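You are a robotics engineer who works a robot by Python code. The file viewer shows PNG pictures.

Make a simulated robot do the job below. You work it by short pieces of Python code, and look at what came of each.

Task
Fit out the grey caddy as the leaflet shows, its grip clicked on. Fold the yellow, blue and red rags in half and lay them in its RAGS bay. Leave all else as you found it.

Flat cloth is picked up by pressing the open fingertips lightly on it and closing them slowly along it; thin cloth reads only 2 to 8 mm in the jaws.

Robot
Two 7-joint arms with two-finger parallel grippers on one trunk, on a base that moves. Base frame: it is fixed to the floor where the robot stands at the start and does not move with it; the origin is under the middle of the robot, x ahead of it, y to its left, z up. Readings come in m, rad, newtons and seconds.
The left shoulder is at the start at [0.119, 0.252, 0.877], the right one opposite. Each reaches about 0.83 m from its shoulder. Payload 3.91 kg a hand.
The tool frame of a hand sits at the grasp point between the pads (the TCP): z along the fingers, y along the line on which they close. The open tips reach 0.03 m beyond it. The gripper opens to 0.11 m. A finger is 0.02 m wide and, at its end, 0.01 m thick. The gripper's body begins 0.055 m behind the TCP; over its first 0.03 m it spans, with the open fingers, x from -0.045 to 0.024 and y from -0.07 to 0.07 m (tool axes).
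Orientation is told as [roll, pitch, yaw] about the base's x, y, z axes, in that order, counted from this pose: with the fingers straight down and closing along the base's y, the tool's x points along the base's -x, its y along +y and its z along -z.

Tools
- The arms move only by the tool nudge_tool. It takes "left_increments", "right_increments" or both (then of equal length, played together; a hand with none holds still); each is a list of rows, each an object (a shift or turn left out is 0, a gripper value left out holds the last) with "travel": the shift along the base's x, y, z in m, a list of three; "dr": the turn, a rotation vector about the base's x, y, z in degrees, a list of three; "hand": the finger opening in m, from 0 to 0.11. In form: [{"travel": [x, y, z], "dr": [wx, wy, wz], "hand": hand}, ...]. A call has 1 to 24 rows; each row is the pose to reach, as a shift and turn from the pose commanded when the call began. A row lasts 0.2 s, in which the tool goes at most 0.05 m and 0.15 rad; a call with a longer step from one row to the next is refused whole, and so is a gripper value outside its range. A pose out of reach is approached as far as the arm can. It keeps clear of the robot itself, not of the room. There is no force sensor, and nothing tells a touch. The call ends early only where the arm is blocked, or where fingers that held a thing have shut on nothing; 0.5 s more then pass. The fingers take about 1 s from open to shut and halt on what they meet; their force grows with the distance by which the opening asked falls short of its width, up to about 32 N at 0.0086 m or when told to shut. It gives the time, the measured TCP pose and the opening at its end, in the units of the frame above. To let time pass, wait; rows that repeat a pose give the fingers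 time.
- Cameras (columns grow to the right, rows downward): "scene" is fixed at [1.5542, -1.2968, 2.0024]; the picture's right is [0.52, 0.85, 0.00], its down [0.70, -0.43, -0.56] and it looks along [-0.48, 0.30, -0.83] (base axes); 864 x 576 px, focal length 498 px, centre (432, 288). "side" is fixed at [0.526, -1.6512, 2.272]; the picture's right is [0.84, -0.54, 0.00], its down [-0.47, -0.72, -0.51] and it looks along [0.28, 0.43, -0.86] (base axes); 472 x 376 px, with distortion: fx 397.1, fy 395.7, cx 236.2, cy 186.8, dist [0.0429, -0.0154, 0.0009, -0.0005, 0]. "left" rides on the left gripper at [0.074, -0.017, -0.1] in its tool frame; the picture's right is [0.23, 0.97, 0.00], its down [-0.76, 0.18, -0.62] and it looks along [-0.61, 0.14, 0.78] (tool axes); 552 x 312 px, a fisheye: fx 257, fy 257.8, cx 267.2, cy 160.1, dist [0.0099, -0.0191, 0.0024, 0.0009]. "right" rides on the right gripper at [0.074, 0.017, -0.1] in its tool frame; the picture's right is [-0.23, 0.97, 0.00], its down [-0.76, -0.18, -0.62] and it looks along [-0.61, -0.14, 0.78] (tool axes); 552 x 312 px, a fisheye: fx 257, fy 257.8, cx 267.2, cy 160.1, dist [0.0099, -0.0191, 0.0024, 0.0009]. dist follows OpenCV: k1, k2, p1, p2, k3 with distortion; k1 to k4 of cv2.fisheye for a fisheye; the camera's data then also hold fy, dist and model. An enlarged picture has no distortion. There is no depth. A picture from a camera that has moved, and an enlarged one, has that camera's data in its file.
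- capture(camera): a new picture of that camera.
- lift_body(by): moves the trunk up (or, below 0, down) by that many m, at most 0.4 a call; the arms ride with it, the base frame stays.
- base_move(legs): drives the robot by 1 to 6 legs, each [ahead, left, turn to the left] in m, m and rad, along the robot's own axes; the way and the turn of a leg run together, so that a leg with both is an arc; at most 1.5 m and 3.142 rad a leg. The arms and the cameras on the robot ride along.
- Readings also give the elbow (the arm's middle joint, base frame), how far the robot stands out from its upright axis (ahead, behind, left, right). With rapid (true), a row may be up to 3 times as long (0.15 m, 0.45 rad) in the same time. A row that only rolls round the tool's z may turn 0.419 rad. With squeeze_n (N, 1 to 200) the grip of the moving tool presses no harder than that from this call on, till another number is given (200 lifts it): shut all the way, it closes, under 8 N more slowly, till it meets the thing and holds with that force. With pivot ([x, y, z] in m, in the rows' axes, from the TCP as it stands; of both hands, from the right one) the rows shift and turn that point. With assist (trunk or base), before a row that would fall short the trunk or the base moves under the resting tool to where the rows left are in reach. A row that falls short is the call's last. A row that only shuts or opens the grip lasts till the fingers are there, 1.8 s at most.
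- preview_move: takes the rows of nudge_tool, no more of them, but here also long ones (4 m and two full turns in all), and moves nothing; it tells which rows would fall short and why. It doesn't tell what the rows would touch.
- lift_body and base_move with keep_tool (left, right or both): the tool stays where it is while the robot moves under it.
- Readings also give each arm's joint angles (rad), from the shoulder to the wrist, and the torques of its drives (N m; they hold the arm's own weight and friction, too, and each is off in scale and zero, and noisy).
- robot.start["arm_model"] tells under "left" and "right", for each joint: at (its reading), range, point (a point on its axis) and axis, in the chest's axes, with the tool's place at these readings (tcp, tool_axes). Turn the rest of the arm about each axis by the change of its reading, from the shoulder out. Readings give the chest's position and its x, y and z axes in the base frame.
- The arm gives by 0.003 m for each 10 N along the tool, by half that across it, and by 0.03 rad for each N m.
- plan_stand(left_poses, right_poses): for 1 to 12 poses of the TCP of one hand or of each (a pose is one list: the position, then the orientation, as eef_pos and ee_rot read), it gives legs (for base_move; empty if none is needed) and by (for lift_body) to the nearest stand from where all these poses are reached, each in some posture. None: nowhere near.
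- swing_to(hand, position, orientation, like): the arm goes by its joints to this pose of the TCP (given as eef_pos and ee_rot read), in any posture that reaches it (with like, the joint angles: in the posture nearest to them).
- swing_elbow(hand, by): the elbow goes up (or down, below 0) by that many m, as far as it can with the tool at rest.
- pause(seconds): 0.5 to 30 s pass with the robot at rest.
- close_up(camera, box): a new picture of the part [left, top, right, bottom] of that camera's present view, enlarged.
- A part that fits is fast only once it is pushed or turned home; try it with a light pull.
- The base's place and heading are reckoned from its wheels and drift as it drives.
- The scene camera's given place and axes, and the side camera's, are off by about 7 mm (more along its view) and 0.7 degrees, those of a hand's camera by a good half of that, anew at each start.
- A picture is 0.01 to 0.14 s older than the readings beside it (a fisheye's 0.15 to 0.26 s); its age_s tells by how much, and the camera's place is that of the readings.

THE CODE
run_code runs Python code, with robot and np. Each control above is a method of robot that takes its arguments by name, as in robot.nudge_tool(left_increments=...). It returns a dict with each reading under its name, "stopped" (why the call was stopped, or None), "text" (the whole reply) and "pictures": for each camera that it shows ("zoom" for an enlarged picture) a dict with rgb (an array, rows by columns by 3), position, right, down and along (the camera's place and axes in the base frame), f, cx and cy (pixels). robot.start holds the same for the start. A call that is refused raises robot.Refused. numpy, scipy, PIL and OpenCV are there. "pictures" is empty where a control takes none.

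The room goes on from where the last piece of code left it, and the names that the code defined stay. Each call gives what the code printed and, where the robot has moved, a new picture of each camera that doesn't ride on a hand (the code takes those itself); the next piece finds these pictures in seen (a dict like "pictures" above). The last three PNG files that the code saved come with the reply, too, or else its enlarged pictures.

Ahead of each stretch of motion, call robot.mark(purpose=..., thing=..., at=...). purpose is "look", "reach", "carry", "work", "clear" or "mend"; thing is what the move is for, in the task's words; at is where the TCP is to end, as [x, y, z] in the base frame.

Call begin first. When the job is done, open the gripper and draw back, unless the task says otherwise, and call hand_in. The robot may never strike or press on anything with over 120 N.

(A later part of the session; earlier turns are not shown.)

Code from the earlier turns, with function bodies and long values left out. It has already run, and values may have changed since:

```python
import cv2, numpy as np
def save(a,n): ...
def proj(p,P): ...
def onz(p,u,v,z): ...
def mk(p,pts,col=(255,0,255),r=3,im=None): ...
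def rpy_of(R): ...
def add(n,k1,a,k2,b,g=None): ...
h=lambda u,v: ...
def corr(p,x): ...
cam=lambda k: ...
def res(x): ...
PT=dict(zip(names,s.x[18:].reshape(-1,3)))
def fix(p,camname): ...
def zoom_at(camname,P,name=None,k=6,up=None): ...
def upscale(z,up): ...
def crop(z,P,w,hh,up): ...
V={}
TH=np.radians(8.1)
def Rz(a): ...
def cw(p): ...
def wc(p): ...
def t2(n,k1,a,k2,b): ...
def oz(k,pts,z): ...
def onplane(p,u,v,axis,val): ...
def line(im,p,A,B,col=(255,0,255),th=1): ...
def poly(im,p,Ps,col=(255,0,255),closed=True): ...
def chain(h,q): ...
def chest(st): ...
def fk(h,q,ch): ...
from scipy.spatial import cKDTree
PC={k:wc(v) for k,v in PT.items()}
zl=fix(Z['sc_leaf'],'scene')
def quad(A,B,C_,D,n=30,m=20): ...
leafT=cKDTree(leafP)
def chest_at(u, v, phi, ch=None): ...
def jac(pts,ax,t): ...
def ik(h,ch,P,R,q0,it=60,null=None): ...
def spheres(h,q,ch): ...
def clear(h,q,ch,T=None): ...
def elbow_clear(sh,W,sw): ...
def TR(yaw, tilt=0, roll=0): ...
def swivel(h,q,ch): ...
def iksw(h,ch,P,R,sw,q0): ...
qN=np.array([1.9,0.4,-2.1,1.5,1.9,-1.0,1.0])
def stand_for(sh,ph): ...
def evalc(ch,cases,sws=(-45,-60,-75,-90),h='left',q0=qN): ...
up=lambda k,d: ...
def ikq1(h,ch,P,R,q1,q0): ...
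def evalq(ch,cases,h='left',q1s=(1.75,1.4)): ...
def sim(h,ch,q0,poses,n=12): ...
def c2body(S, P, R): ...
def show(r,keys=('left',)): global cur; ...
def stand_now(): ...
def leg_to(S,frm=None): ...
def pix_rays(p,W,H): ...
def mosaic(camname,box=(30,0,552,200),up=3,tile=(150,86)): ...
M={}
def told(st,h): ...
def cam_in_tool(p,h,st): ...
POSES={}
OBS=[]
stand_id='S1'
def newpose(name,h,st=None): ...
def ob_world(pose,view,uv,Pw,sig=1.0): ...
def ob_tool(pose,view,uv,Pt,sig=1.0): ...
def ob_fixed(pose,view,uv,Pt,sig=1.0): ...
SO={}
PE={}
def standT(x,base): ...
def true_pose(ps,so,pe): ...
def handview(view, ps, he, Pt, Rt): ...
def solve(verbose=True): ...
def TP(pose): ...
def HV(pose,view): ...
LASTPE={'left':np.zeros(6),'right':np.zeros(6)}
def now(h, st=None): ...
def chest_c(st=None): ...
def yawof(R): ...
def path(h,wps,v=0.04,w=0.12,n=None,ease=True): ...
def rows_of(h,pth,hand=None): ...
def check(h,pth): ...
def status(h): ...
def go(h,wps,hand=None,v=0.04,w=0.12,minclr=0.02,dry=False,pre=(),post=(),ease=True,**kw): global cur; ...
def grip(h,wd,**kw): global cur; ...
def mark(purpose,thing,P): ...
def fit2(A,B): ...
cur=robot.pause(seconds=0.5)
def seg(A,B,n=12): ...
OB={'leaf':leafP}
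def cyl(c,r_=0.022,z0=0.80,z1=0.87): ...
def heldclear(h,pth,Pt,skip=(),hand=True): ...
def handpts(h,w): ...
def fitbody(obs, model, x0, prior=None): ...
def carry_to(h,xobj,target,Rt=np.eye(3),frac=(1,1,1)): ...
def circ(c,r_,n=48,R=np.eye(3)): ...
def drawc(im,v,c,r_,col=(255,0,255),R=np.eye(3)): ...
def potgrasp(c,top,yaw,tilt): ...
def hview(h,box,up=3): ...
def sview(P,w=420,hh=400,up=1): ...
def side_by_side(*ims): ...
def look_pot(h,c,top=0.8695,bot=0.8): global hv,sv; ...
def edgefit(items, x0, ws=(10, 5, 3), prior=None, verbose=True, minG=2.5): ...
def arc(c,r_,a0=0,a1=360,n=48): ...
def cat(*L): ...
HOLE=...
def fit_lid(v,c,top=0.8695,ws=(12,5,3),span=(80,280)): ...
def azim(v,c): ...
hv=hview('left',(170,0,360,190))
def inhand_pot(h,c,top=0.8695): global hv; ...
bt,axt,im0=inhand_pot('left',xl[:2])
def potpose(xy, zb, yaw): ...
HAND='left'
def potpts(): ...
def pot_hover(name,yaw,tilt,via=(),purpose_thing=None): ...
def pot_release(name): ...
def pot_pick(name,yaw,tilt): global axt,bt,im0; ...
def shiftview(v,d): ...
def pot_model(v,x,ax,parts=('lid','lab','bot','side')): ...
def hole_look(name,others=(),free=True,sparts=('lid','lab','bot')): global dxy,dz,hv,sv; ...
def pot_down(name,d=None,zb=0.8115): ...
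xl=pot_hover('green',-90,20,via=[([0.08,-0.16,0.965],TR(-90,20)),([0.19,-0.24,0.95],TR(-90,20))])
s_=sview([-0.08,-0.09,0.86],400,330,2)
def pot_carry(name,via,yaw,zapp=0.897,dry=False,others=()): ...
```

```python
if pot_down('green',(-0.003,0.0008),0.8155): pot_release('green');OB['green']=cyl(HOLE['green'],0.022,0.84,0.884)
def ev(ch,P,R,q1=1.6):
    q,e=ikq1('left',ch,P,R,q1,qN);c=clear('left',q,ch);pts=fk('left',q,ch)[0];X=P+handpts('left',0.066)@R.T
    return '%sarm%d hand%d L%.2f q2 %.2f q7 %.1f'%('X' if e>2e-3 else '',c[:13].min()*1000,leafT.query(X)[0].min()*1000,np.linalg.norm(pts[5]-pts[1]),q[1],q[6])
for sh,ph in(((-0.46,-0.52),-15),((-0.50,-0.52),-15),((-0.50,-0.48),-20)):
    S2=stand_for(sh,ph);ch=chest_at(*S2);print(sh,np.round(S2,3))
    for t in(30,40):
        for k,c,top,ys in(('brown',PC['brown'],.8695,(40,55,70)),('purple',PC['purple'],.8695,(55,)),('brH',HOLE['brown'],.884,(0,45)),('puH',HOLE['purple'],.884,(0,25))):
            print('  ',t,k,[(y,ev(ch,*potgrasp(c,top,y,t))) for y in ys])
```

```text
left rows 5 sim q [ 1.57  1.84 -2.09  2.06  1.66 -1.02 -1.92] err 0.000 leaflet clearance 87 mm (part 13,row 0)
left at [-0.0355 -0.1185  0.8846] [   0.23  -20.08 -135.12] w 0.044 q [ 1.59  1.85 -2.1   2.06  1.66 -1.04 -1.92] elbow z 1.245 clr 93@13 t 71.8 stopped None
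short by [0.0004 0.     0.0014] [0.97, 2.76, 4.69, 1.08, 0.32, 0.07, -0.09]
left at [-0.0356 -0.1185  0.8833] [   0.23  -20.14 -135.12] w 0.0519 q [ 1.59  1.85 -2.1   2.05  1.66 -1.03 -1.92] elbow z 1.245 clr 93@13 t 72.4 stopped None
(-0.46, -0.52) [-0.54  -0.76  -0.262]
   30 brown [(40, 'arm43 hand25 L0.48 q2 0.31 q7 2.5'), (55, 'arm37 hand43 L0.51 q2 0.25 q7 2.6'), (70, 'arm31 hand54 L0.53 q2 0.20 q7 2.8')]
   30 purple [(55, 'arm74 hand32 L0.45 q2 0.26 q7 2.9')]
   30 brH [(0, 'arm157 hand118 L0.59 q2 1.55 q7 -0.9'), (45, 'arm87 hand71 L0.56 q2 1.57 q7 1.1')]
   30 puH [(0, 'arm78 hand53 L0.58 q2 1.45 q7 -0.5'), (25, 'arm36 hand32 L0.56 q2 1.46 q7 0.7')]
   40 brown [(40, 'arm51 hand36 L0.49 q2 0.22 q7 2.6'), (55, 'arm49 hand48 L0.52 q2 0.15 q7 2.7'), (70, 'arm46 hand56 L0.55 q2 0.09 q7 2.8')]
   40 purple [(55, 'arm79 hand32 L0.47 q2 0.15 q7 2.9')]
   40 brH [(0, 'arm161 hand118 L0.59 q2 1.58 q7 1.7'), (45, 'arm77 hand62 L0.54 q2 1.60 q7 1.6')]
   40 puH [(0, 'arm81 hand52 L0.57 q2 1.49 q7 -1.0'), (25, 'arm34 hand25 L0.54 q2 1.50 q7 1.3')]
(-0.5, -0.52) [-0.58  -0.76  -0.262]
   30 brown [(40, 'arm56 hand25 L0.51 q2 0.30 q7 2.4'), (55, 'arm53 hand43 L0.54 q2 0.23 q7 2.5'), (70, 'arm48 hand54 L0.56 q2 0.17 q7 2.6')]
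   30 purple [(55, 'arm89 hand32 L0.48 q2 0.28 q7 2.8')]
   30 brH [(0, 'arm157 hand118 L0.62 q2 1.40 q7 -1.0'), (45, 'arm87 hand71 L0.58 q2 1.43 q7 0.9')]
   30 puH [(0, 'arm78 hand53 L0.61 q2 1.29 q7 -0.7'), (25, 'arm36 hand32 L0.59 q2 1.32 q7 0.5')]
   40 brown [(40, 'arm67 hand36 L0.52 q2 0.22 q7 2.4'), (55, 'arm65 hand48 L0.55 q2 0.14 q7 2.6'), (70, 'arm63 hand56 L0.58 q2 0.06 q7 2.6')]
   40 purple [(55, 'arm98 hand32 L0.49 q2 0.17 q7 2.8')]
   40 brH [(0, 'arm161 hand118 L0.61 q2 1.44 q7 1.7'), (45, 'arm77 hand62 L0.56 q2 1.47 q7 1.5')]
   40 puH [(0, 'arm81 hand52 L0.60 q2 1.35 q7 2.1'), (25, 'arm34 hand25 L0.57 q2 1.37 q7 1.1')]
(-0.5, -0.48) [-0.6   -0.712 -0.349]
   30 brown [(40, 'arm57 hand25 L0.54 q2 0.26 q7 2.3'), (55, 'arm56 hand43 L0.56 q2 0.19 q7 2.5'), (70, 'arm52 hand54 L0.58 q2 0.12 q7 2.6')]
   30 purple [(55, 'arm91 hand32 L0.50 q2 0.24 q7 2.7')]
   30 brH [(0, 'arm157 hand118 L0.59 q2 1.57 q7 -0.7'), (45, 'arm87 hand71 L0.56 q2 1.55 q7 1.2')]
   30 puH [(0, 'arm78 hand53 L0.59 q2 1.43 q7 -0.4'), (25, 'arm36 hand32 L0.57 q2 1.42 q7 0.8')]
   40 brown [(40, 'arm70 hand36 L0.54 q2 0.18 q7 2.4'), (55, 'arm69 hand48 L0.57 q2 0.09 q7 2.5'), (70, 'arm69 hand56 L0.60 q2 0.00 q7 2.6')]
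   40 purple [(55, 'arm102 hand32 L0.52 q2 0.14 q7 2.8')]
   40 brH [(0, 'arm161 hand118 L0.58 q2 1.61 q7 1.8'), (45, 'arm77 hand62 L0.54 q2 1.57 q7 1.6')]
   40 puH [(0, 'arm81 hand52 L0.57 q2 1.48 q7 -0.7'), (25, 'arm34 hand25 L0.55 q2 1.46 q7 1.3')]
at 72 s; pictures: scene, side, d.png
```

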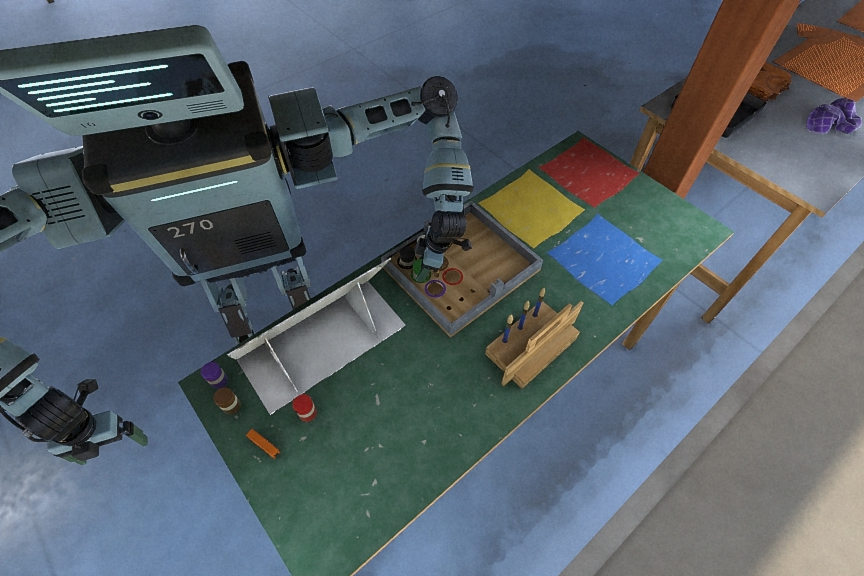

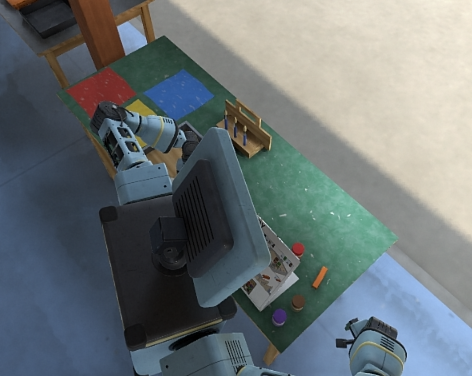

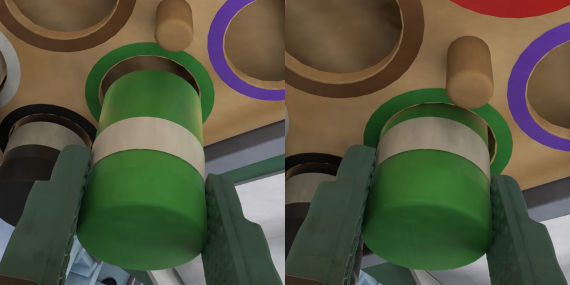

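```python
def true_stand():
    x,y,a_=cur['robot x, y, heading'];ps=[p for p in POSES.values() if p['stand']==stand_id];Rs,ts=standT(SO[stand_id],ps[0]['base'] if ps else cur['robot x, y, heading']);p=wc(Rs@[x,y,0]+ts);return p[0],p[1],a_+SO[stand_id][3]-TH
def move_stand(S,name,legs=None,**kw):
    global cur,stand_id
    s0=true_stand();legs=legs or [S];L=[];f_=s0
    for s in legs:L.append(leg_to(s,f_));f_=s
    old=SO[stand_id];Rs,ts=standT(old,[p for p in POSES.values() if p['stand']==stand_id][0]['base'])
    cur=robot.base_move(legs=L,**kw);b=np.array([*cur['robot x, y, heading'][:2],0])
    stand_id=name;SO[name]=np.r_[Rs@b+ts-b,old[3]];newpose(name+'_0','left');LASTPE['left']=np.zeros(6);LASTPE['right']=np.zeros(6)
    print('legs',np.round(L,3),'stand',np.round(true_stand(),3),'stopped',cur['stopped'])
S2=stand_for((-0.49,-0.45),-22);s1=true_stand();print(s1,S2)
Pb,Rb=c2body(S2,[-0.075,-0.74,1.14],TR(55,30));Pp=Rz(s1[2])@Pb+[s1[0],s1[1],0];Rp=Rz(s1[2])@Rb;print(Pp,yawof(Rp))
P,R=now('left');mark('reach','brown paint pot',potgrasp(PC['brown'],0.8695,55,30)[0])
wps=[(P+[0,0,0.05],),([0.06,-0.12,1.05],TR(-100,20)),([0.15,-0.28,1.15],TR(-30,25)),(Pp,Rp)]
pth=path('left',wps,w=0.148,v=0.045);print(len(pth));heldclear('left',pth[1:],handpts('left',0.066));check('left',pth)
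def go_long(h,wps,hand=None,v=0.04,w=0.12,minclr=0.02,**kw):
    global cur
    pth=path(h,wps,v,w);c,e=check(h,pth);assert c>=minclr and e<0.002
    if callable(hand): hand=[hand((i+1)/len(pth)) for i in range(len(pth))]
    k=int(np.ceil(len(pth)/24));n=int(np.ceil(len(pth)/k))
    for i in range(0,len(pth),n):
        rows=rows_of(h,pth[i:i+n],hand[i:i+n] if isinstance(hand,list) else hand);pv=robot.preview_move(**{h+'_increments':rows})['text'];assert 'every row is in reach' in pv,pv
        cur=robot.nudge_tool(**{h+'_increments':rows},**kw);status(h);assert cur['stopped'] is None
go_long('left',wps,hand=lambda s:None if s<0.12 else 0.066,w=0.145,v=0.045)
move_stand(S2,'S2');status('left')
M['s2']=hview('left',(30,0,520,200),up=2);save(M['s2']['rgb'],'m.png')
a=sview(now('left')[0]-[0,0,0.02],600,576);V['a']=a;save(mk(a,cw(now('left')[0]+np.array([[x,y,.03] for x in(-.01,.01) for y in(-.033,.033)])@now('left')[1].T)),'a.png')
```

```text
(np.float64(-0.3603889738867409), np.float64(-0.5040428529375895), np.float64(-0.37243462182484177)) (np.float64(-0.5983086193593117), np.float64(-0.6780312324495917), np.float64(-0.3839724354387525))
[ 0.1636 -0.56    1.14  ] [ -0.   -30.    55.66]
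25
clear {'walls': '40@0.0', 'knob': '48@0.0', 'black': '12@0.0', 'white': '25@0.0', 'green': '10@0.0'}
left rows 25 sim q [ 1.89  0.27 -1.63  1.45  1.38 -1.99  2.44] err 0.000 leaflet clearance 87 mm (part 13,row 1)
left rows 26 sim q [ 1.89  0.27 -1.63  1.45  1.38 -1.99  2.44] err 0.000 leaflet clearance 87 mm (part 13,row 1)
left at [ 0.1423 -0.2408  1.1452] [  0.55 -24.06 -43.38] w 0.066 q [ 1.74  1.61 -1.33  2.16  1.62 -1.35  0.17] elbow z 1.255 clr 120@20 t 75.6 stopped None
left at [ 0.1633 -0.5601  1.1397] [ -0.18 -30.05  55.73] w 0.066 q [ 2.08  0.24 -1.89  1.45  1.6  -1.79  2.46] elbow z 1.348 clr 134@13 t 78.7 stopped None
legs [[-0.157 -0.25  -0.012]] stand [-0.597 -0.673 -0.378] stopped None
left at [-0.0764 -0.7371  1.141 ] [ -0.17 -29.91  54.98] w 0.066 q [ 2.08  0.24 -1.89  1.45  1.6  -1.79  2.46] elbow z 1.348 clr 95@20 t 81.6 stopped None
at 82 s; pictures: scene, side, m.png, a.png
```

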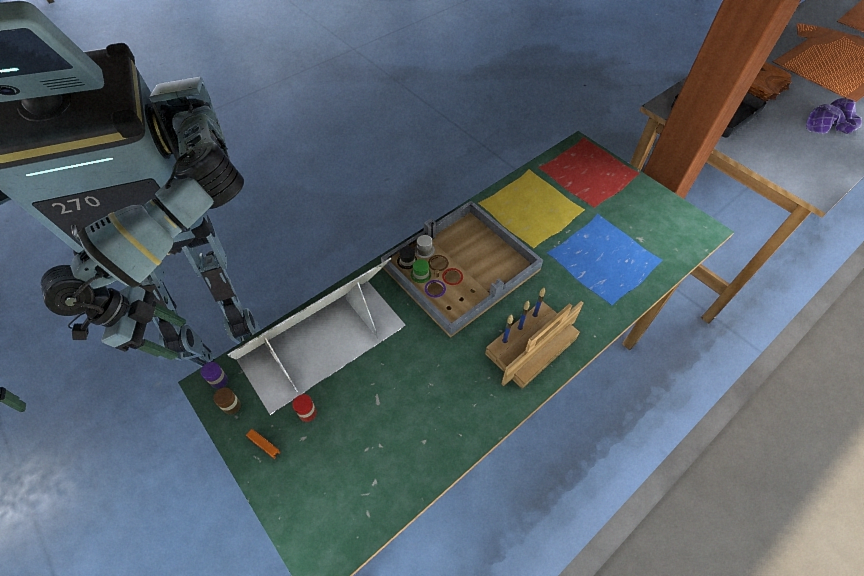

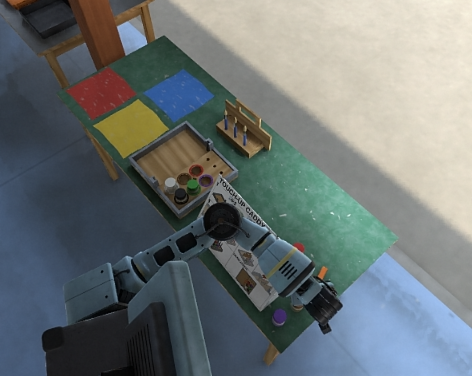

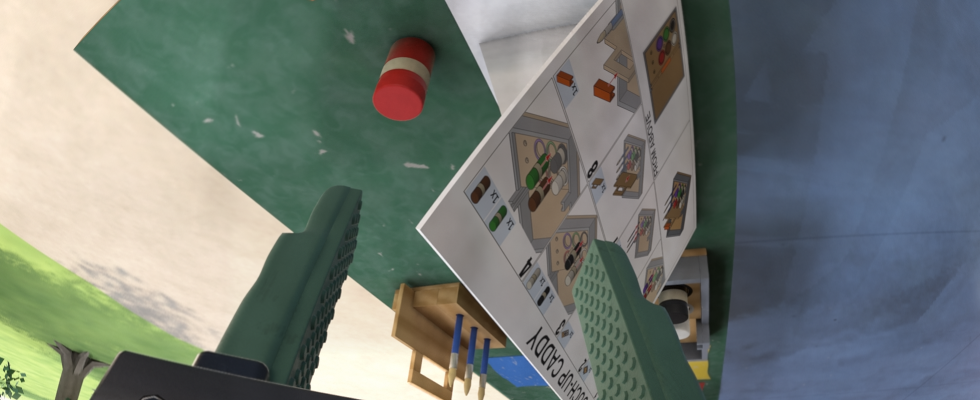

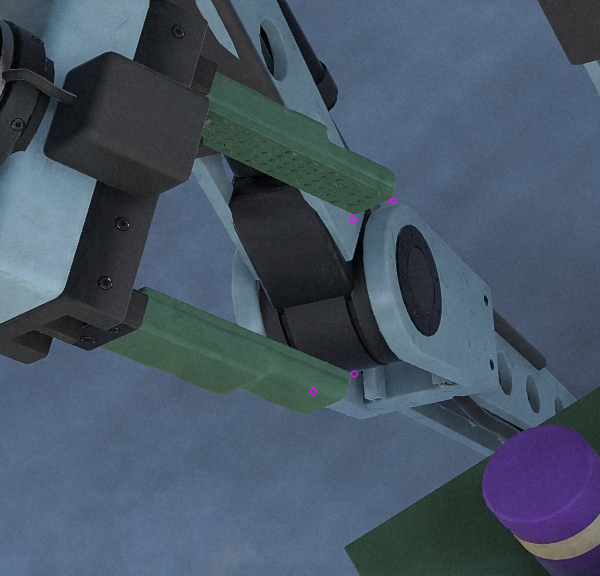

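```python
m=M['s2']['raw']
for n,uv,s_ in[('lTR',(417,229),1.5),('red',(398.5,96),1.0),('b3t',(448,395),2),('dR',(393,339),2)]: ob_world('S2_0',m,uv,PT[n],s_)
ob_fixed('S2_0',V['a'],(394,198),[-.01,.033,.03],.7);ob_fixed('S2_0',V['a'],(356,214),[.01,.033,.03],.7);ob_fixed('S2_0',V['a'],(351,372),[-.01,-.033,.03],.7)
solve();LASTPE['left']=PE['S2_0'];status('left')
G,Rg=potgrasp(PC['brown'],0.8695,55,30);wps=[([-0.065,-0.76,1.03],Rg),(G+[0,0,0.045],Rg)]
heldclear('left',path('left',wps),handpts('left',0.066))
go('left',wps,minclr=0.012);look_pot('left',PC['brown']);xl=fit_lid(hv,PC['brown']);print(xl,PC['brown'])
```

```text
HE {'left': array([-0.0022,  0.0002,  0.0031, -0.0016, -0.0011, -0.0023]), 'right': array([ 0., -0.,  0.,  0., -0., -0.])}
SO [-0.008  -0.0025  0.0025 -0.0186]
PE S2_0 [-0.     -0.      0.0006 -0.0058  0.0016 -0.0001]
w S2_0 [ 0.4  4.9 10.5  1.9]
f S2_0 [0.2 1.  1.8]
left at [-0.0778 -0.7362  1.1402] [ -0.25 -29.57  55.03] w 0.066 q [ 2.08  0.24 -1.89  1.45  1.6  -1.79  2.46] elbow z 1.348 clr 94@20 t 81.6 stopped None
clear {'leaf': '38@6.5', 'brown': '16@6.5', 'purple': '29@6.5'}
left rows 7 sim q [ 1.7   0.13 -2.08  1.19  1.37 -1.48  2.48] err 0.000 leaflet clearance 36 mm (part 19,row 6)
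left at [-0.0526 -0.738   0.9136] [ -0.19 -30.09  54.98] w 0.066 q [ 1.7   0.13 -2.08  1.19  1.36 -1.48  2.48] elbow z 1.217 clr 36@19 t 83.3 stopped None
fit [-0.0481 -0.7298] n [47] inl 47 med 0.12 mm
[-0.0481 -0.7298] [-0.047  -0.7304  0.8695]
at 83 s; pictures: scene, side, m.png
```

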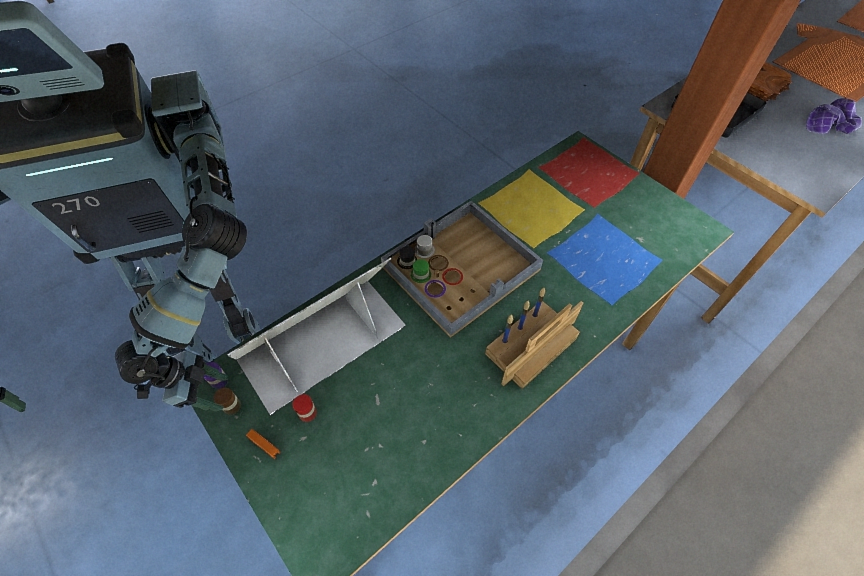

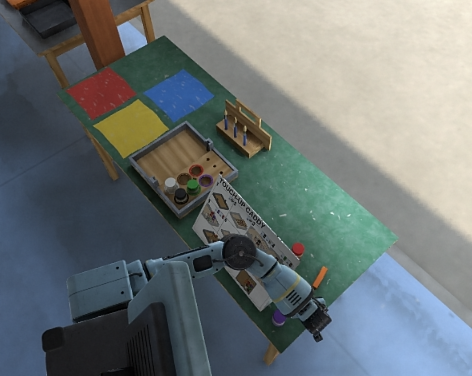

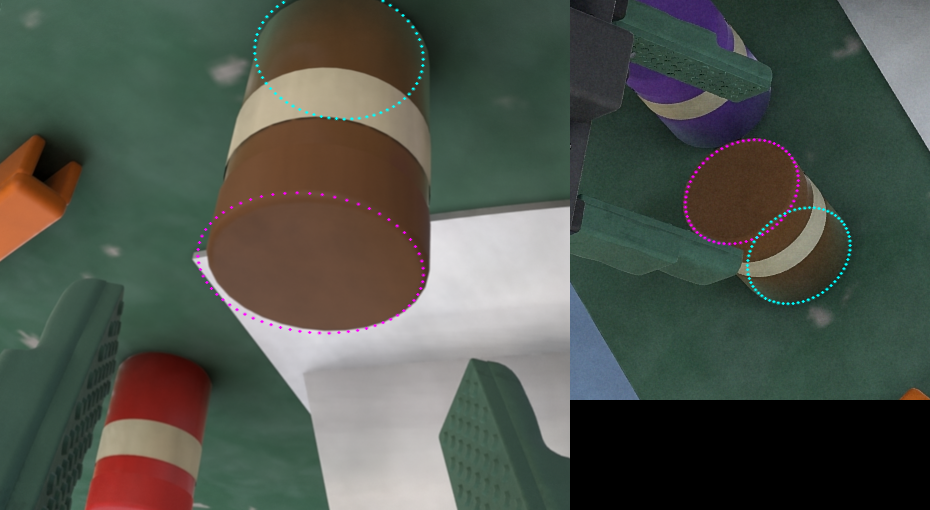

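```python
OBS[:]=[o for o in OBS if not(o[1]=='S2_0' and o[0]=='w' and abs(o[3][0]-448)<1)];solve();LASTPE['left']=PE['S2_0']
hv=hview('left',(170,0,360,170));xl=fit_lid(hv,PC['brown'])
def pot_pick(name,yaw,tilt,op=None):
    global bt,axt,im0
    G,Rg=potgrasp(xl[:2],0.8695,yaw,tilt);heldclear(HAND,[(G,Rg)],handpts(HAND,op or 0.066),skip=(name,))
    go(HAND,[(G,Rg)],v=0.022,hand=op,post=[0.0],squeeze_n=20,minclr=0.012)
    assert 0.040<cur[HAND+'_grip_width']<0.047
    bt,axt,im0=inhand_pot(HAND,xl[:2]);OB.pop(name);save(im0,'m.png')
pot_pick('brown',55,30,0.06)
viaB=[([-0.07,-0.755],0.92,55),([-0.10,-0.70],1.02,42),([-0.10,-0.48],1.04,15),([-0.09,-0.25],1.0,-12),([-0.05,-0.09],0.93,-28)]
pot_carry('brown',viaB,-30,dry=True)
```

```text
HE {'left': array([-0.0019,  0.0001,  0.0032, -0.0024, -0.0035, -0.002 ]), 'right': array([-0.,  0., -0., -0.,  0., -0.])}
SO [-0.0082 -0.0013  0.0024 -0.0213]
PE S2_0 [-0.     -0.      0.0006 -0.0005  0.0018 -0.0001]
w S2_0 [0.4 3.  6. ]
f S2_0 [0.2 0.9 1.6]
fit [-0.048  -0.7297] n [41] inl 41 med 0.10 mm
clear {'leaf': '43@0.0', 'purple': '10@0.5'}
left rows 4 sim q [ 1.61  0.09 -2.1   1.09  1.33 -1.42  2.47] err 0.000 leaflet clearance 38 mm (part 19,row 0)
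left at [-0.0531 -0.7372  0.8685] [  0.09 -29.95  55.2 ] w 0.044 q [ 1.6   0.09 -2.09  1.09  1.32 -1.43  2.47] elbow z 1.185 clr 43@17 t 85.8 stopped None
fit [-0.0471 -0.7288] n [72] inl 72 med 0.16 mm
pot bottom in tool [ 0.0253 -0.0002  0.0645] lid centre in tool [-0.0044 -0.0002  0.0129]
clear {'leaf': '31@18.0', 'purple': '33@2.0', 'knob': '17@25.5', 'black': '45@23.0', 'white': '19@24.0', 'green': '21@24.0'}
clear {'leaf': '46@1.5', 'purple': '20@0.0', 'knob': '42@25.5', 'black': '38@25.5', 'white': '27@25.5', 'green': '16@25.5'}
at the end {'posts': 29, 'knob': 26, 'black': 26, 'white': 9, 'green': 8}
left rows 26 sim q [ 2.95  2.02 -2.55  0.98  1.57 -1.18 -1.03] err 0.012 leaflet clearance 36 mm (part 19,row 1)
at 86 s; pictures: scene, side, m.png
```

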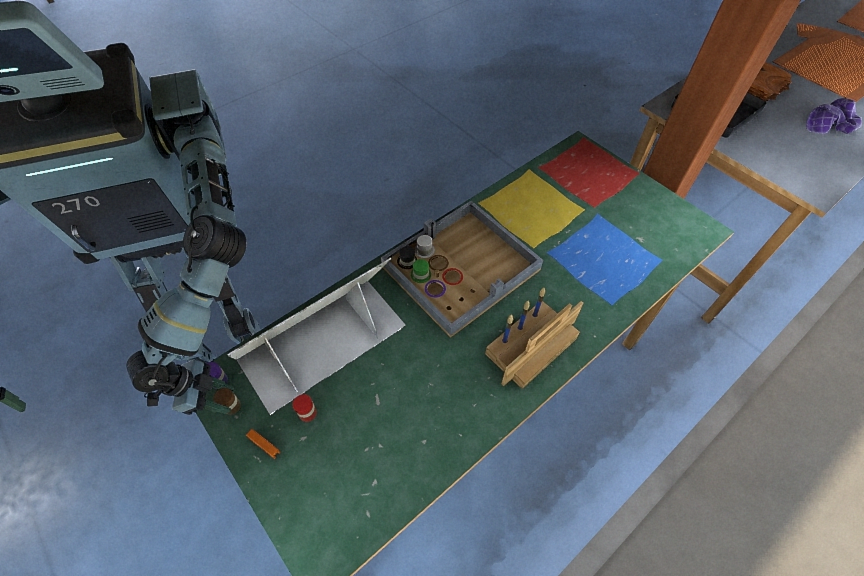

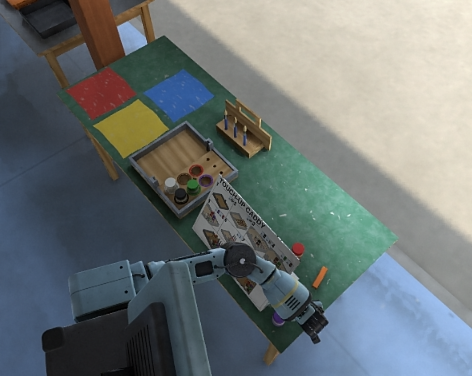

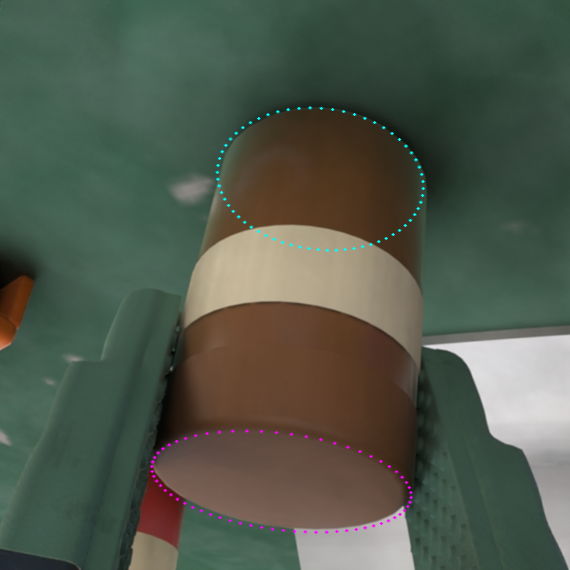

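```python
viaB=[([-0.075,-0.76],0.90,55),([-0.145,-0.71],0.945,52),([-0.145,-0.48],0.95,45),([-0.135,-0.27],0.945,15),([-0.07,-0.10],0.92,-22)]
pot_carry('brown',viaB,-30,dry=True)
P,R=now(HAND);wps=[(P+[0,0,0.04],)]+[potpose(xy,z,y) for xy,z,y in viaB]+[potpose(HOLE['brown'],0.897,-30),potpose(HOLE['brown'],0.849,-30)]
pth=path(HAND,wps,v=0.045,w=0.14);print(len(pth));print(robot.preview_move(left_increments=rows_of('left',pth)[:24])['text'])
```

```text
clear {'leaf': '39@18.0', 'purple': '30@2.0', 'knob': '17@25.5', 'black': '34@22.5', 'white': '19@24.0', 'green': '21@24.0'}
clear {'leaf': '47@0.0', 'purple': '20@0.0', 'knob': '42@25.5', 'black': '38@25.5', 'white': '27@25.5', 'green': '16@25.5'}
at the end {'posts': 29, 'knob': 26, 'black': 26, 'white': 9, 'green': 8}
left rows 26 sim q [ 2.13  1.66 -2.55  0.98  2.48 -0.8  -1.25] err 0.001 leaflet clearance 39 mm (part 19,row 1)
24
every row is in reach
at 86 s; pictures: scene, side
```

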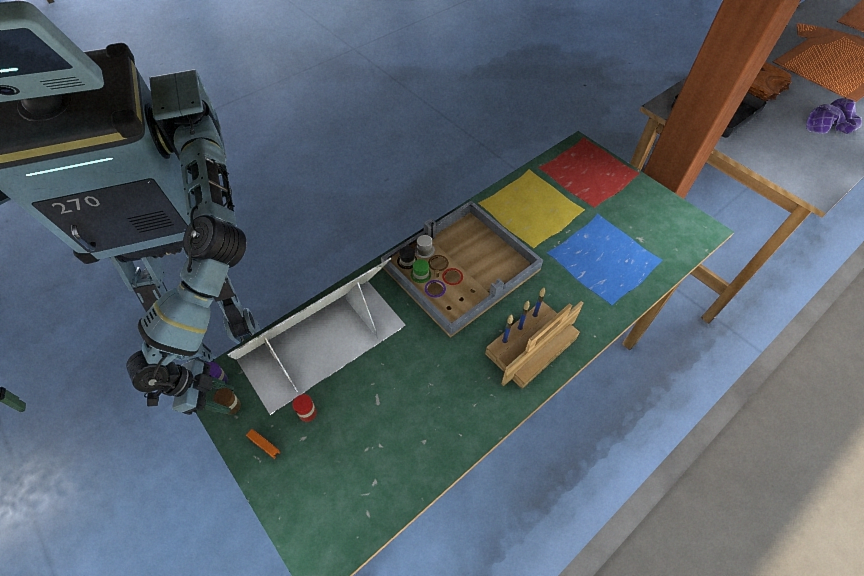

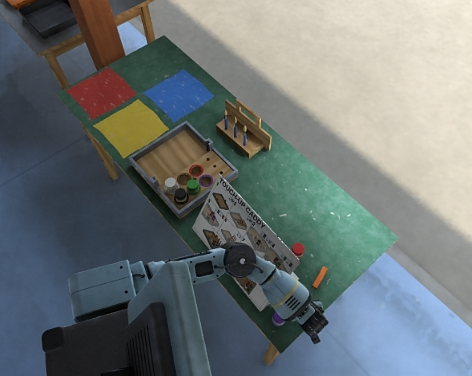

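```python
mark('carry','brown paint pot',potpose(HOLE['brown'],0.814,-30)[0])
go('left',wps[:-1],v=0.043,w=0.13)
hv=hview('left',(30,0,520,200),up=2);im=hv['rgb'].copy()
for k in HOLE: drawc(im,hv,[*HOLE[k],0.84],0.0303)
sv=sview([-0.04,-0.06,0.89],420,400);i2=sv['rgb'].copy();P,R=now('left');b=P+R@bt;drawc(i2,sv,b,0.022,(0,255,255));drawc(i2,sv,b+[0,0,.0695],0.022,(0,255,255));save(side_by_side(im,i2),'m.png')
```

```text
left rows 23 sim q [ 2.41  1.83 -2.37  1.07  1.94 -1.04 -0.99] err 0.000 leaflet clearance 40 mm (part 19,row 0)
left at [-0.0469 -0.0537  0.9649] [ -0.02 -29.88 -30.2 ] w 0.044 q [ 2.18  1.78 -2.27  1.07  2.1  -0.97 -1.04] elbow z 1.212 clr 145@20 t 90.9 stopped None
at 91 s; pictures: scene, side, m.png
```

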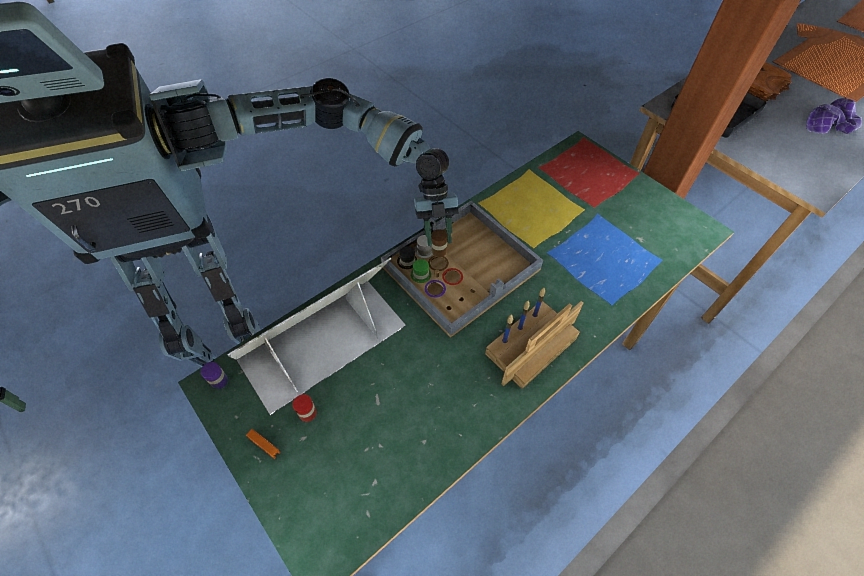

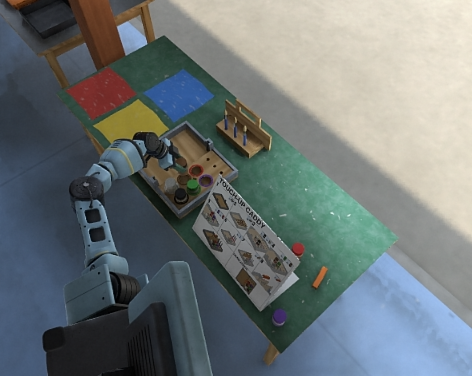

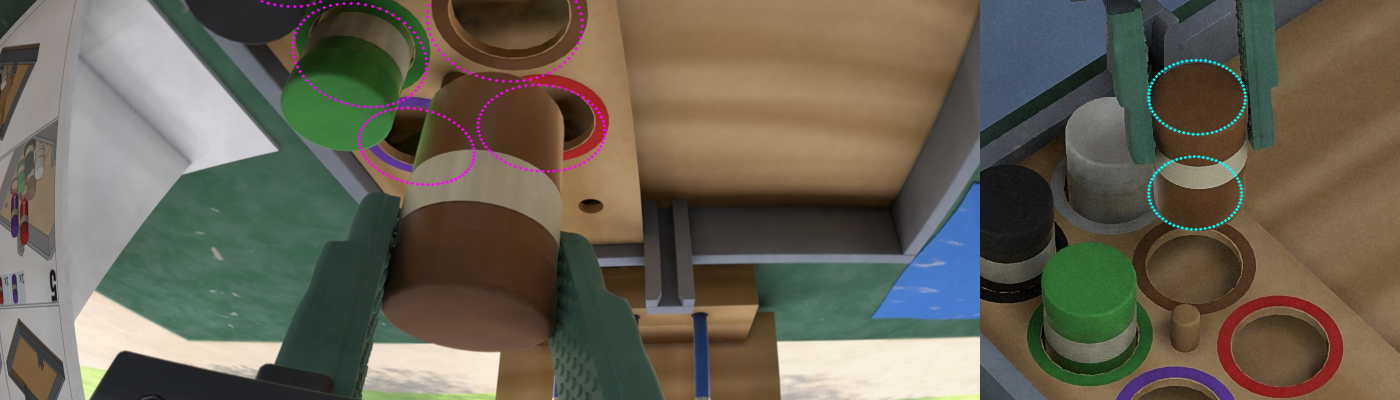

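```python
newpose('S2_1','left');m=hv['raw']
for uv,p_,s_ in[((591,205.5),[.0993,-.047,.84],.7),((904,253),[.145,.168,.849],1.2),((892,207),[.145,.168,.8135],1.5),((646,312),[.156,-.0164,.8835],1),((695,311),[.156,.0125,.8835],1),((277,151),wc(onz(zl,626,258,0.803)),1.5),((871,319),PC['bFR'],1.5)]: ob_world('S2_1',m,uv,cw(p_),s_)
sd=crop(zoom_at('side',cw(b+[0,0,.035])),cw(b+[0,0,.035]),400,400,1);ax=R@axt
xp=edgefit([(sv,lambda y:pot_model(sv,y,ax)),(sd,lambda y:pot_model(sd,y,ax,('lab','bot')))],b,ws=(10,6,3),prior=np.array([.004]*3));print('pot by fixed cams',xp,xp-b)
i3=sd['rgb'].copy();drawc(i3,sd,xp,0.022,(0,255,255));drawc(i3,sd,xp+[0,0,.0695],0.022,(0,255,255));drawc(i3,sd,[*HOLE['brown'],.84],.0303);drawc(i3,sd,[*HOLE['red'],.84],.0303);save(i3,'a.png')
ob_fixed('S2_1',sv,proj(sv,cw(xp))[0],bt,.6)
solve();Pt,Rt=TP('S2_1');print('pot by hand fit',wc(Pt+Rt@bt),yawof(Rz(-TH)@Rt))
```

```text
fit [-0.0355 -0.0595  0.8987] n [76, 33] inl 92 med 0.18 mm
pot by fixed cams [-0.0355 -0.0595  0.8987] [ 0.0027 -0.0005  0.0023]
HE {'left': array([-0.0019, -0.0001,  0.0034, -0.003 , -0.0041, -0.0036]), 'right': array([ 0., -0., -0.,  0.,  0., -0.])}
SO [-0.0069 -0.0003  0.0046 -0.024 ]
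PE S2_1 [ 0.0007 -0.0006  0.0022 -0.0029 -0.0009  0.0018]
w S2_1 [0.6 0.5 1.2 0.9 1.8 1.8 2. ]
f S2_1 [0.4]
pot by hand fit [-0.0344 -0.0607  0.9002] [ -0.1  -30.08 -30.21]
at 91 s; pictures: a.png
```

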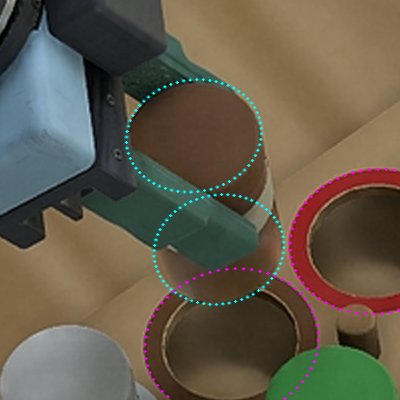

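```python
LASTPE['left']=PE['S2_1'];status('left')
go('left',[potpose(HOLE['brown'],0.885,-30),potpose(HOLE['brown'],0.849,-30)],v=0.02)
hole_look('brown',('red',))
```

```text
left at [-0.0432 -0.0552  0.9687] [ -0.1  -30.08 -30.21] w 0.044 q [ 2.18  1.78 -2.27  1.07  2.1  -0.97 -1.04] elbow z 1.212 clr 144@20 t 90.9 stopped None
left rows 4 sim q [ 2.15  1.68 -2.55  0.99  2.45 -0.8  -1.24] err 0.000 leaflet clearance 144 mm (part 20,row 0)
left at [-0.0475 -0.0537  0.9171] [ -0.16 -29.79 -29.7 ] w 0.044 q [ 2.06  1.66 -2.51  0.99  2.5  -0.79 -1.26] elbow z 1.222 clr 146@20 t 92.1 stopped None
fit [ 0.0014 -0.0015 -0.0012] n [36] inl 37 med 0.05 mm
fit [-0.0391 -0.0579  0.8482] n [35, 78] inl 101 med 0.18 mm
arm error [-0.0014  0.0015  0.0012] pot bottom [-0.0391 -0.0579  0.8482] slip [ 0.0014 -0.0004 -0.0016] to move [ 0.0009 -0.0011]
at 92 s; pictures: scene, side, m.png
```

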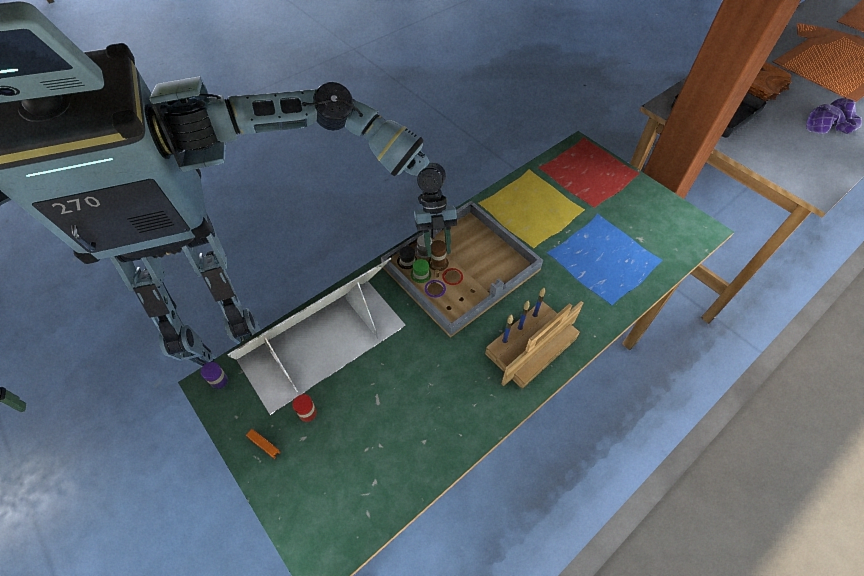

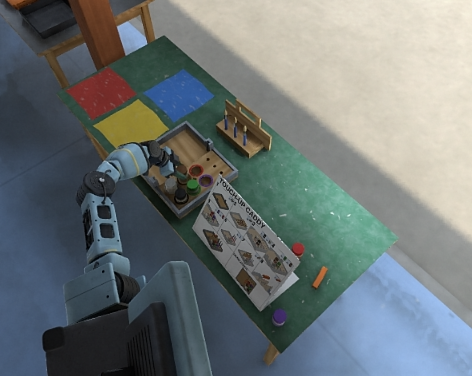

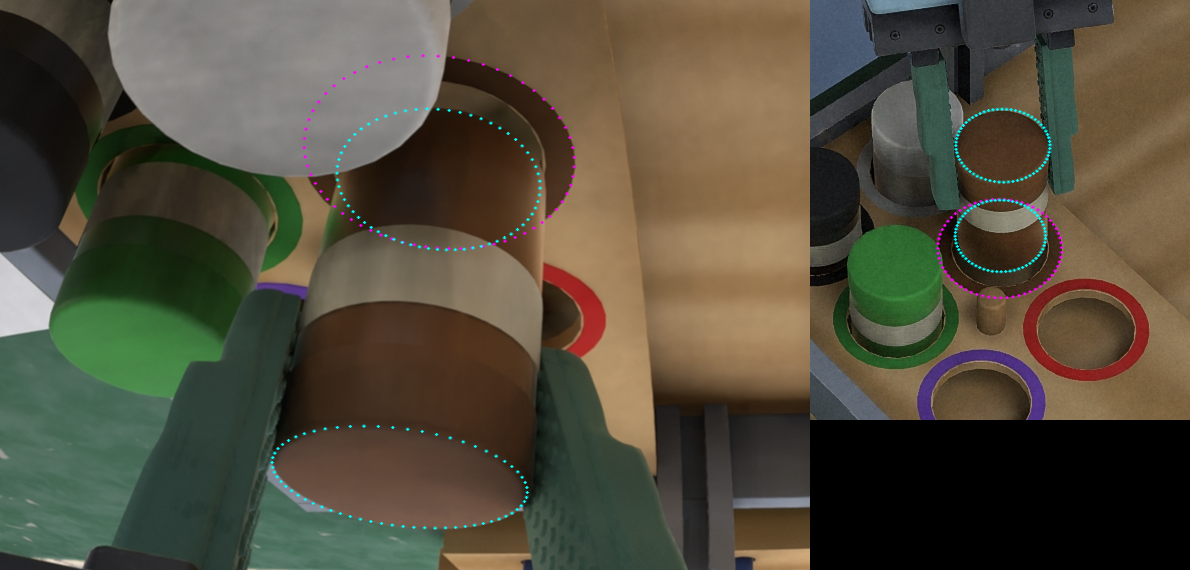

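```python
assert pot_down('brown',None,0.8155)
pot_release('brown');OB['brown']=cyl(HOLE['brown'],0.022,0.84,0.884)
LASTPE['left']=PE['S2_0']-[0,0,0.001,0,0,0]
G,Rg=potgrasp(PC['purple'],0.8695,57,30);P,R=now('left')
wps=[(P+[0,0,0.05],),([-0.09,-0.13,0.98],TR(-15,30)),([-0.15,-0.28,1.0],TR(15,30)),([-0.16,-0.48,1.0],TR(45,30)),([-0.155,-0.69,0.975],TR(55,30)),(G+[0,0,0.045],Rg)]
pth=path('left',wps,v=0.043,w=0.13);heldclear('left',pth[2:],handpts('left',0.06));mark('reach','purple paint pot',G)
go('left',wps,v=0.043,w=0.13,hand=lambda s:None if s<0.12 else 0.06,minclr=0.012)
look_pot('left',PC['purple']);xl=fit_lid(hv,PC['purple'],ws=(20,8,3));print(xl,PC['purple'])
```

```text
left rows 4 sim q [ 1.39  1.54 -2.11  0.91  2.84 -0.73 -1.48] err 0.020 leaflet clearance 142 mm (part 14,row 1)
left at [-0.0462 -0.0551  0.8865] [ -0.16 -30.02 -29.69] w 0.044 q [ 0.45  1.53 -1.11  0.89  2.82 -0.74 -1.45] elbow z 1.215 clr 141@14 t 96.3 stopped None
short by [ 0.0004 -0.0003  0.0021] [3.37, 26.22, 3.0, -3.43, 0.08, 0.12, -0.02]
left at [-0.0466 -0.0549  0.8847] [  0.24 -30.08 -29.98] w 0.0519 q [ 0.45  1.54 -1.12  0.9   2.83 -0.72 -1.46] elbow z 1.216 clr 140@14 t 96.8 stopped None
clear {'leaf': '38@14.5', 'purple': '14@17.5', 'knob': '52@0.0', 'black': '15@0.0', 'white': '35@0.0', 'green': '14@0.0', 'brown': '9@0.0'}
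left rows 20 sim q [-1.13  2.55  0.99  1.7   1.41 -1.46  2.93] err 0.384 leaflet clearance -13 mm (part 18,row 18)
NOT MOVED: every row is in reach
Traceback (most recent call last):
  File "code59", line 8, in <module>
    go('left',wps,v=0.043,w=0.13,hand=lambda s:None if s<0.12 else 0.06,minclr=0.012)
    ~~^^^^^^^^^^^^^^^^^^^^^^^^^^^^^^^^^^^^^^^^^^^^^^^^^^^^^^^^^^^^^^^^^^^^^^^^^^^^^^^
  File "code26", line 54, in go
    if not dry: raise RuntimeError('check failed')
                ^^^^^^^^^^^^^^^^^^^^^^^^^^^^^^^^^^
RuntimeError: check failed
at 97 s; pictures: scene, side, d.png
```

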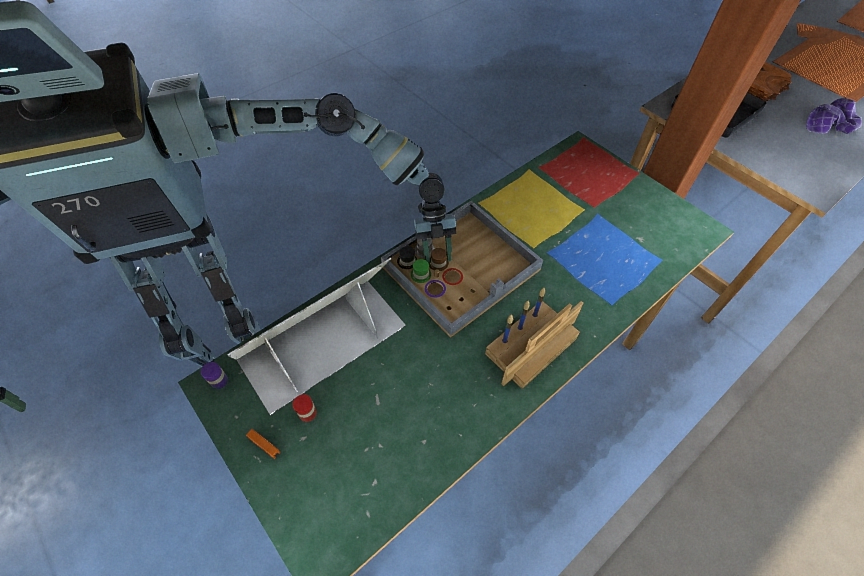

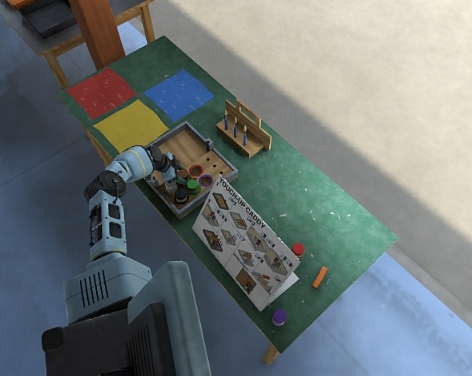

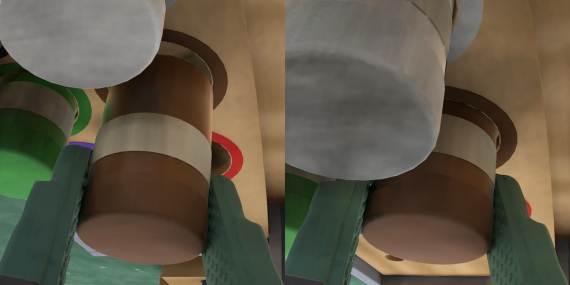

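```python
wps1=[(P+[0,0,0.05],),([-0.09,-0.11,0.985],TR(-18,30)),([-0.16,-0.21,1.0],TR(3,30))]
pth=path('left',wps1);heldclear('left',pth[2:],handpts('left',0.06))
go('left',wps1,hand=lambda s:None if s<0.35 else 0.06)
print(swivel('left',cur['left_joint angles'],chest_c()),wc(cur['left_elbow']))
```

```text
clear {'knob': '54@0.0', 'black': '20@0.0', 'white': '30@0.0', 'green': '15@0.0', 'brown': '9@0.0'}
left rows 8 sim q [ 0.13  2.29 -1.08  2.21  2.84  0.25 -0.56] err 0.000 leaflet clearance 73 mm (part 20,row 5)
left at [-0.1608 -0.2095  0.9998] [  0.27 -30.07   2.91] w 0.0601 q [ 0.02  2.34 -1.05  2.22  2.59  0.3  -0.26] elbow z 1.455 clr 84@20 t 98.9 stopped None
-13.04382818384018 [-0.3528 -0.216   1.4551]
at 99 s; pictures: scene, side
```

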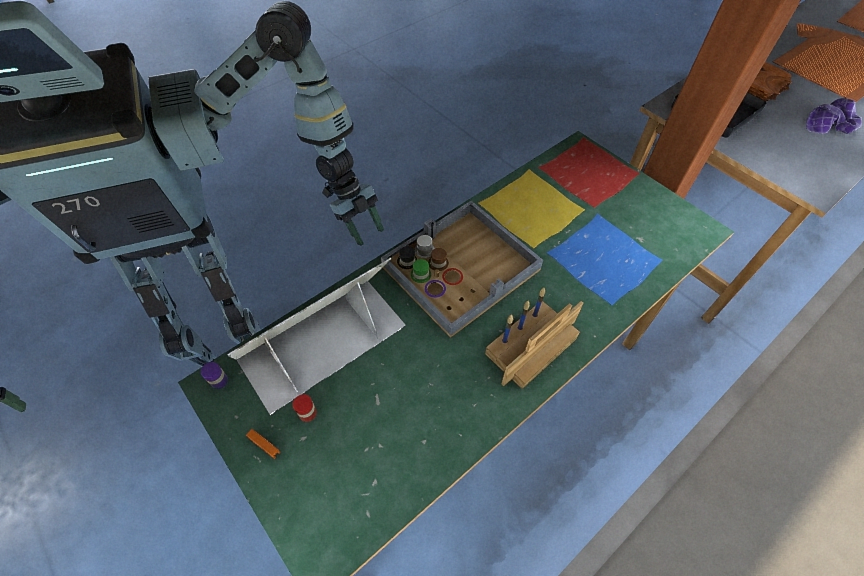

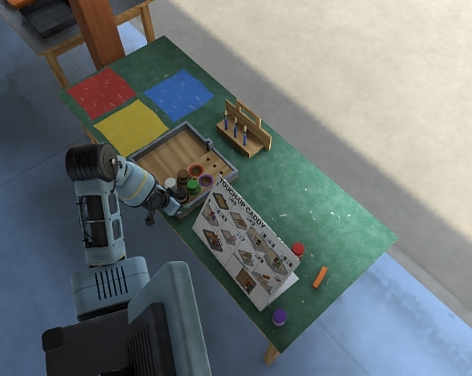

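```python
def swing_check(h,P,R,sw,q0,verbose=True):
    ch=chest_c();q,e=iksw(h,ch,np.array(P,float),R,sw,q0);qa=np.array(cur[h+'_joint angles']);out=[]
    for s in np.linspace(0,1,11):
        qq=qa+(q-qa)*s;t=fk(h,qq,ch)[2];out.append((t.round(2).tolist(),int(clear(h,qq,ch).min()*1000)))
    if verbose:print(q.round(2),'e%.4f'%e,out)
    return q
def told_of(h,P,R):
    P0,R0_=now(h);Pt,Rt=told(cur,h);A=Rz(TH-SO[stand_id][3]);return Pt+A@(np.array(P)-P0),A@(R@R0_.T)@A.T@Rt
def swing(h,P,R,q):
    global cur
    Pt,Rt=told_of(h,P,R);cur=robot.swing_to(hand=h,position=Pt.tolist(),orientation=rpy_of(Rt).tolist(),like=[float(v) for v in q]);status(h)
for Pq in([-0.2,-0.72,1.03],[-0.25,-0.72,1.05],[-0.17,-0.74,1.12]):
    swing_check('left',Pq,TR(55,30),-62,[1.8,0.3,-2,1.8,1.3,-1.6,2.6])
```

```text
[ 2.03  0.18 -2.05  1.86  1.62 -1.6   2.94] e0.0000 [([-0.16, -0.21, 1.0], 84), ([-0.19, -0.26, 0.95], 79), ([-0.2, -0.33, 0.91], 72), ([-0.22, -0.41, 0.89], 71), ([-0.24, -0.5, 0.89], 75), ([-0.26, -0.58, 0.9], 72), ([-0.28, -0.63, 0.91], 71), ([-0.28, -0.67, 0.93], 86), ([-0.27, -0.69, 0.95], 115), ([-0.24, -0.7, 0.98], 125), ([-0.2, -0.72, 1.03], 118)]
[ 2.31 -0.   -2.23  1.96  1.9  -1.34  2.98] e0.0053 [([-0.16, -0.21, 1.0], 84), ([-0.18, -0.26, 0.95], 76), ([-0.2, -0.35, 0.91], 66), ([-0.21, -0.45, 0.9], 66), ([-0.23, -0.56, 0.91], 77), ([-0.26, -0.64, 0.94], 89), ([-0.29, -0.7, 0.97], 99), ([-0.32, -0.73, 0.98], 125), ([-0.32, -0.73, 0.99], 160), ([-0.3, -0.73, 1.01], 195), ([-0.25, -0.72, 1.05], 165)]
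[ 2.15  0.19 -1.95  1.73  1.74 -1.72  2.76] e0.0000 [([-0.16, -0.21, 1.0], 84), ([-0.18, -0.25, 0.96], 74), ([-0.19, -0.32, 0.92], 62), ([-0.19, -0.41, 0.9], 54), ([-0.2, -0.5, 0.9], 57), ([-0.21, -0.58, 0.92], 49), ([-0.22, -0.64, 0.94], 49), ([-0.22, -0.68, 0.97], 67), ([-0.21, -0.71, 1.0], 108), ([-0.19, -0.72, 1.05], 131), ([-0.17, -0.74, 1.12], 143)]
at 99 s; pictures: none, as the robot has not moved
```

```python
G,Rg=potgrasp(PC['purple'],0.8695,57,30)
wps=[([-0.17,-0.33,1.0],TR(25,30)),([-0.17,-0.49,1.0],TR(45,30)),([-0.165,-0.69,0.985],TR(55,30)),(G+[-0.005,0,0.075],Rg)]
pth=path('left',wps,v=0.043,w=0.13);heldclear('left',pth,handpts('left',0.06))
go('left',wps,v=0.043,w=0.13,minclr=-1)
print(swivel('left',cur['left_joint angles'],chest_c()),wc(cur['left_elbow']))
look_pot('left',PC['purple'])
```

```text
clear {'leaf': '50@11.0', 'purple': '42@13.5'}
left rows 14 sim q [-1.13  2.55  1.04  1.73  1.44 -1.53  2.91] err 0.365 leaflet clearance -10 mm (part 20,row 12)
NOT MOVED: left hand would fall short: row 3, 4, 5, 6, 7, 8, 9, 10, 11, 12, 13, 14 (row 3: joint 2, 5 at its end (1 is at the shoulder); short by 0.037 m and 0.122 rad; another posture of the arm reaches the last pose; with assist the robot looks for a place from which the rows are in reach)
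Traceback (most recent call last):
  File "code62", line 5, in <module>
    go('left',wps,v=0.043,w=0.13,minclr=-1)
    ~~^^^^^^^^^^^^^^^^^^^^^^^^^^^^^^^^^^^^^
  File "code26", line 54, in go
    if not dry: raise RuntimeError('check failed')
                ^^^^^^^^^^^^^^^^^^^^^^^^^^^^^^^^^^
RuntimeError: check failed
at 99 s; pictures: scene, side
```

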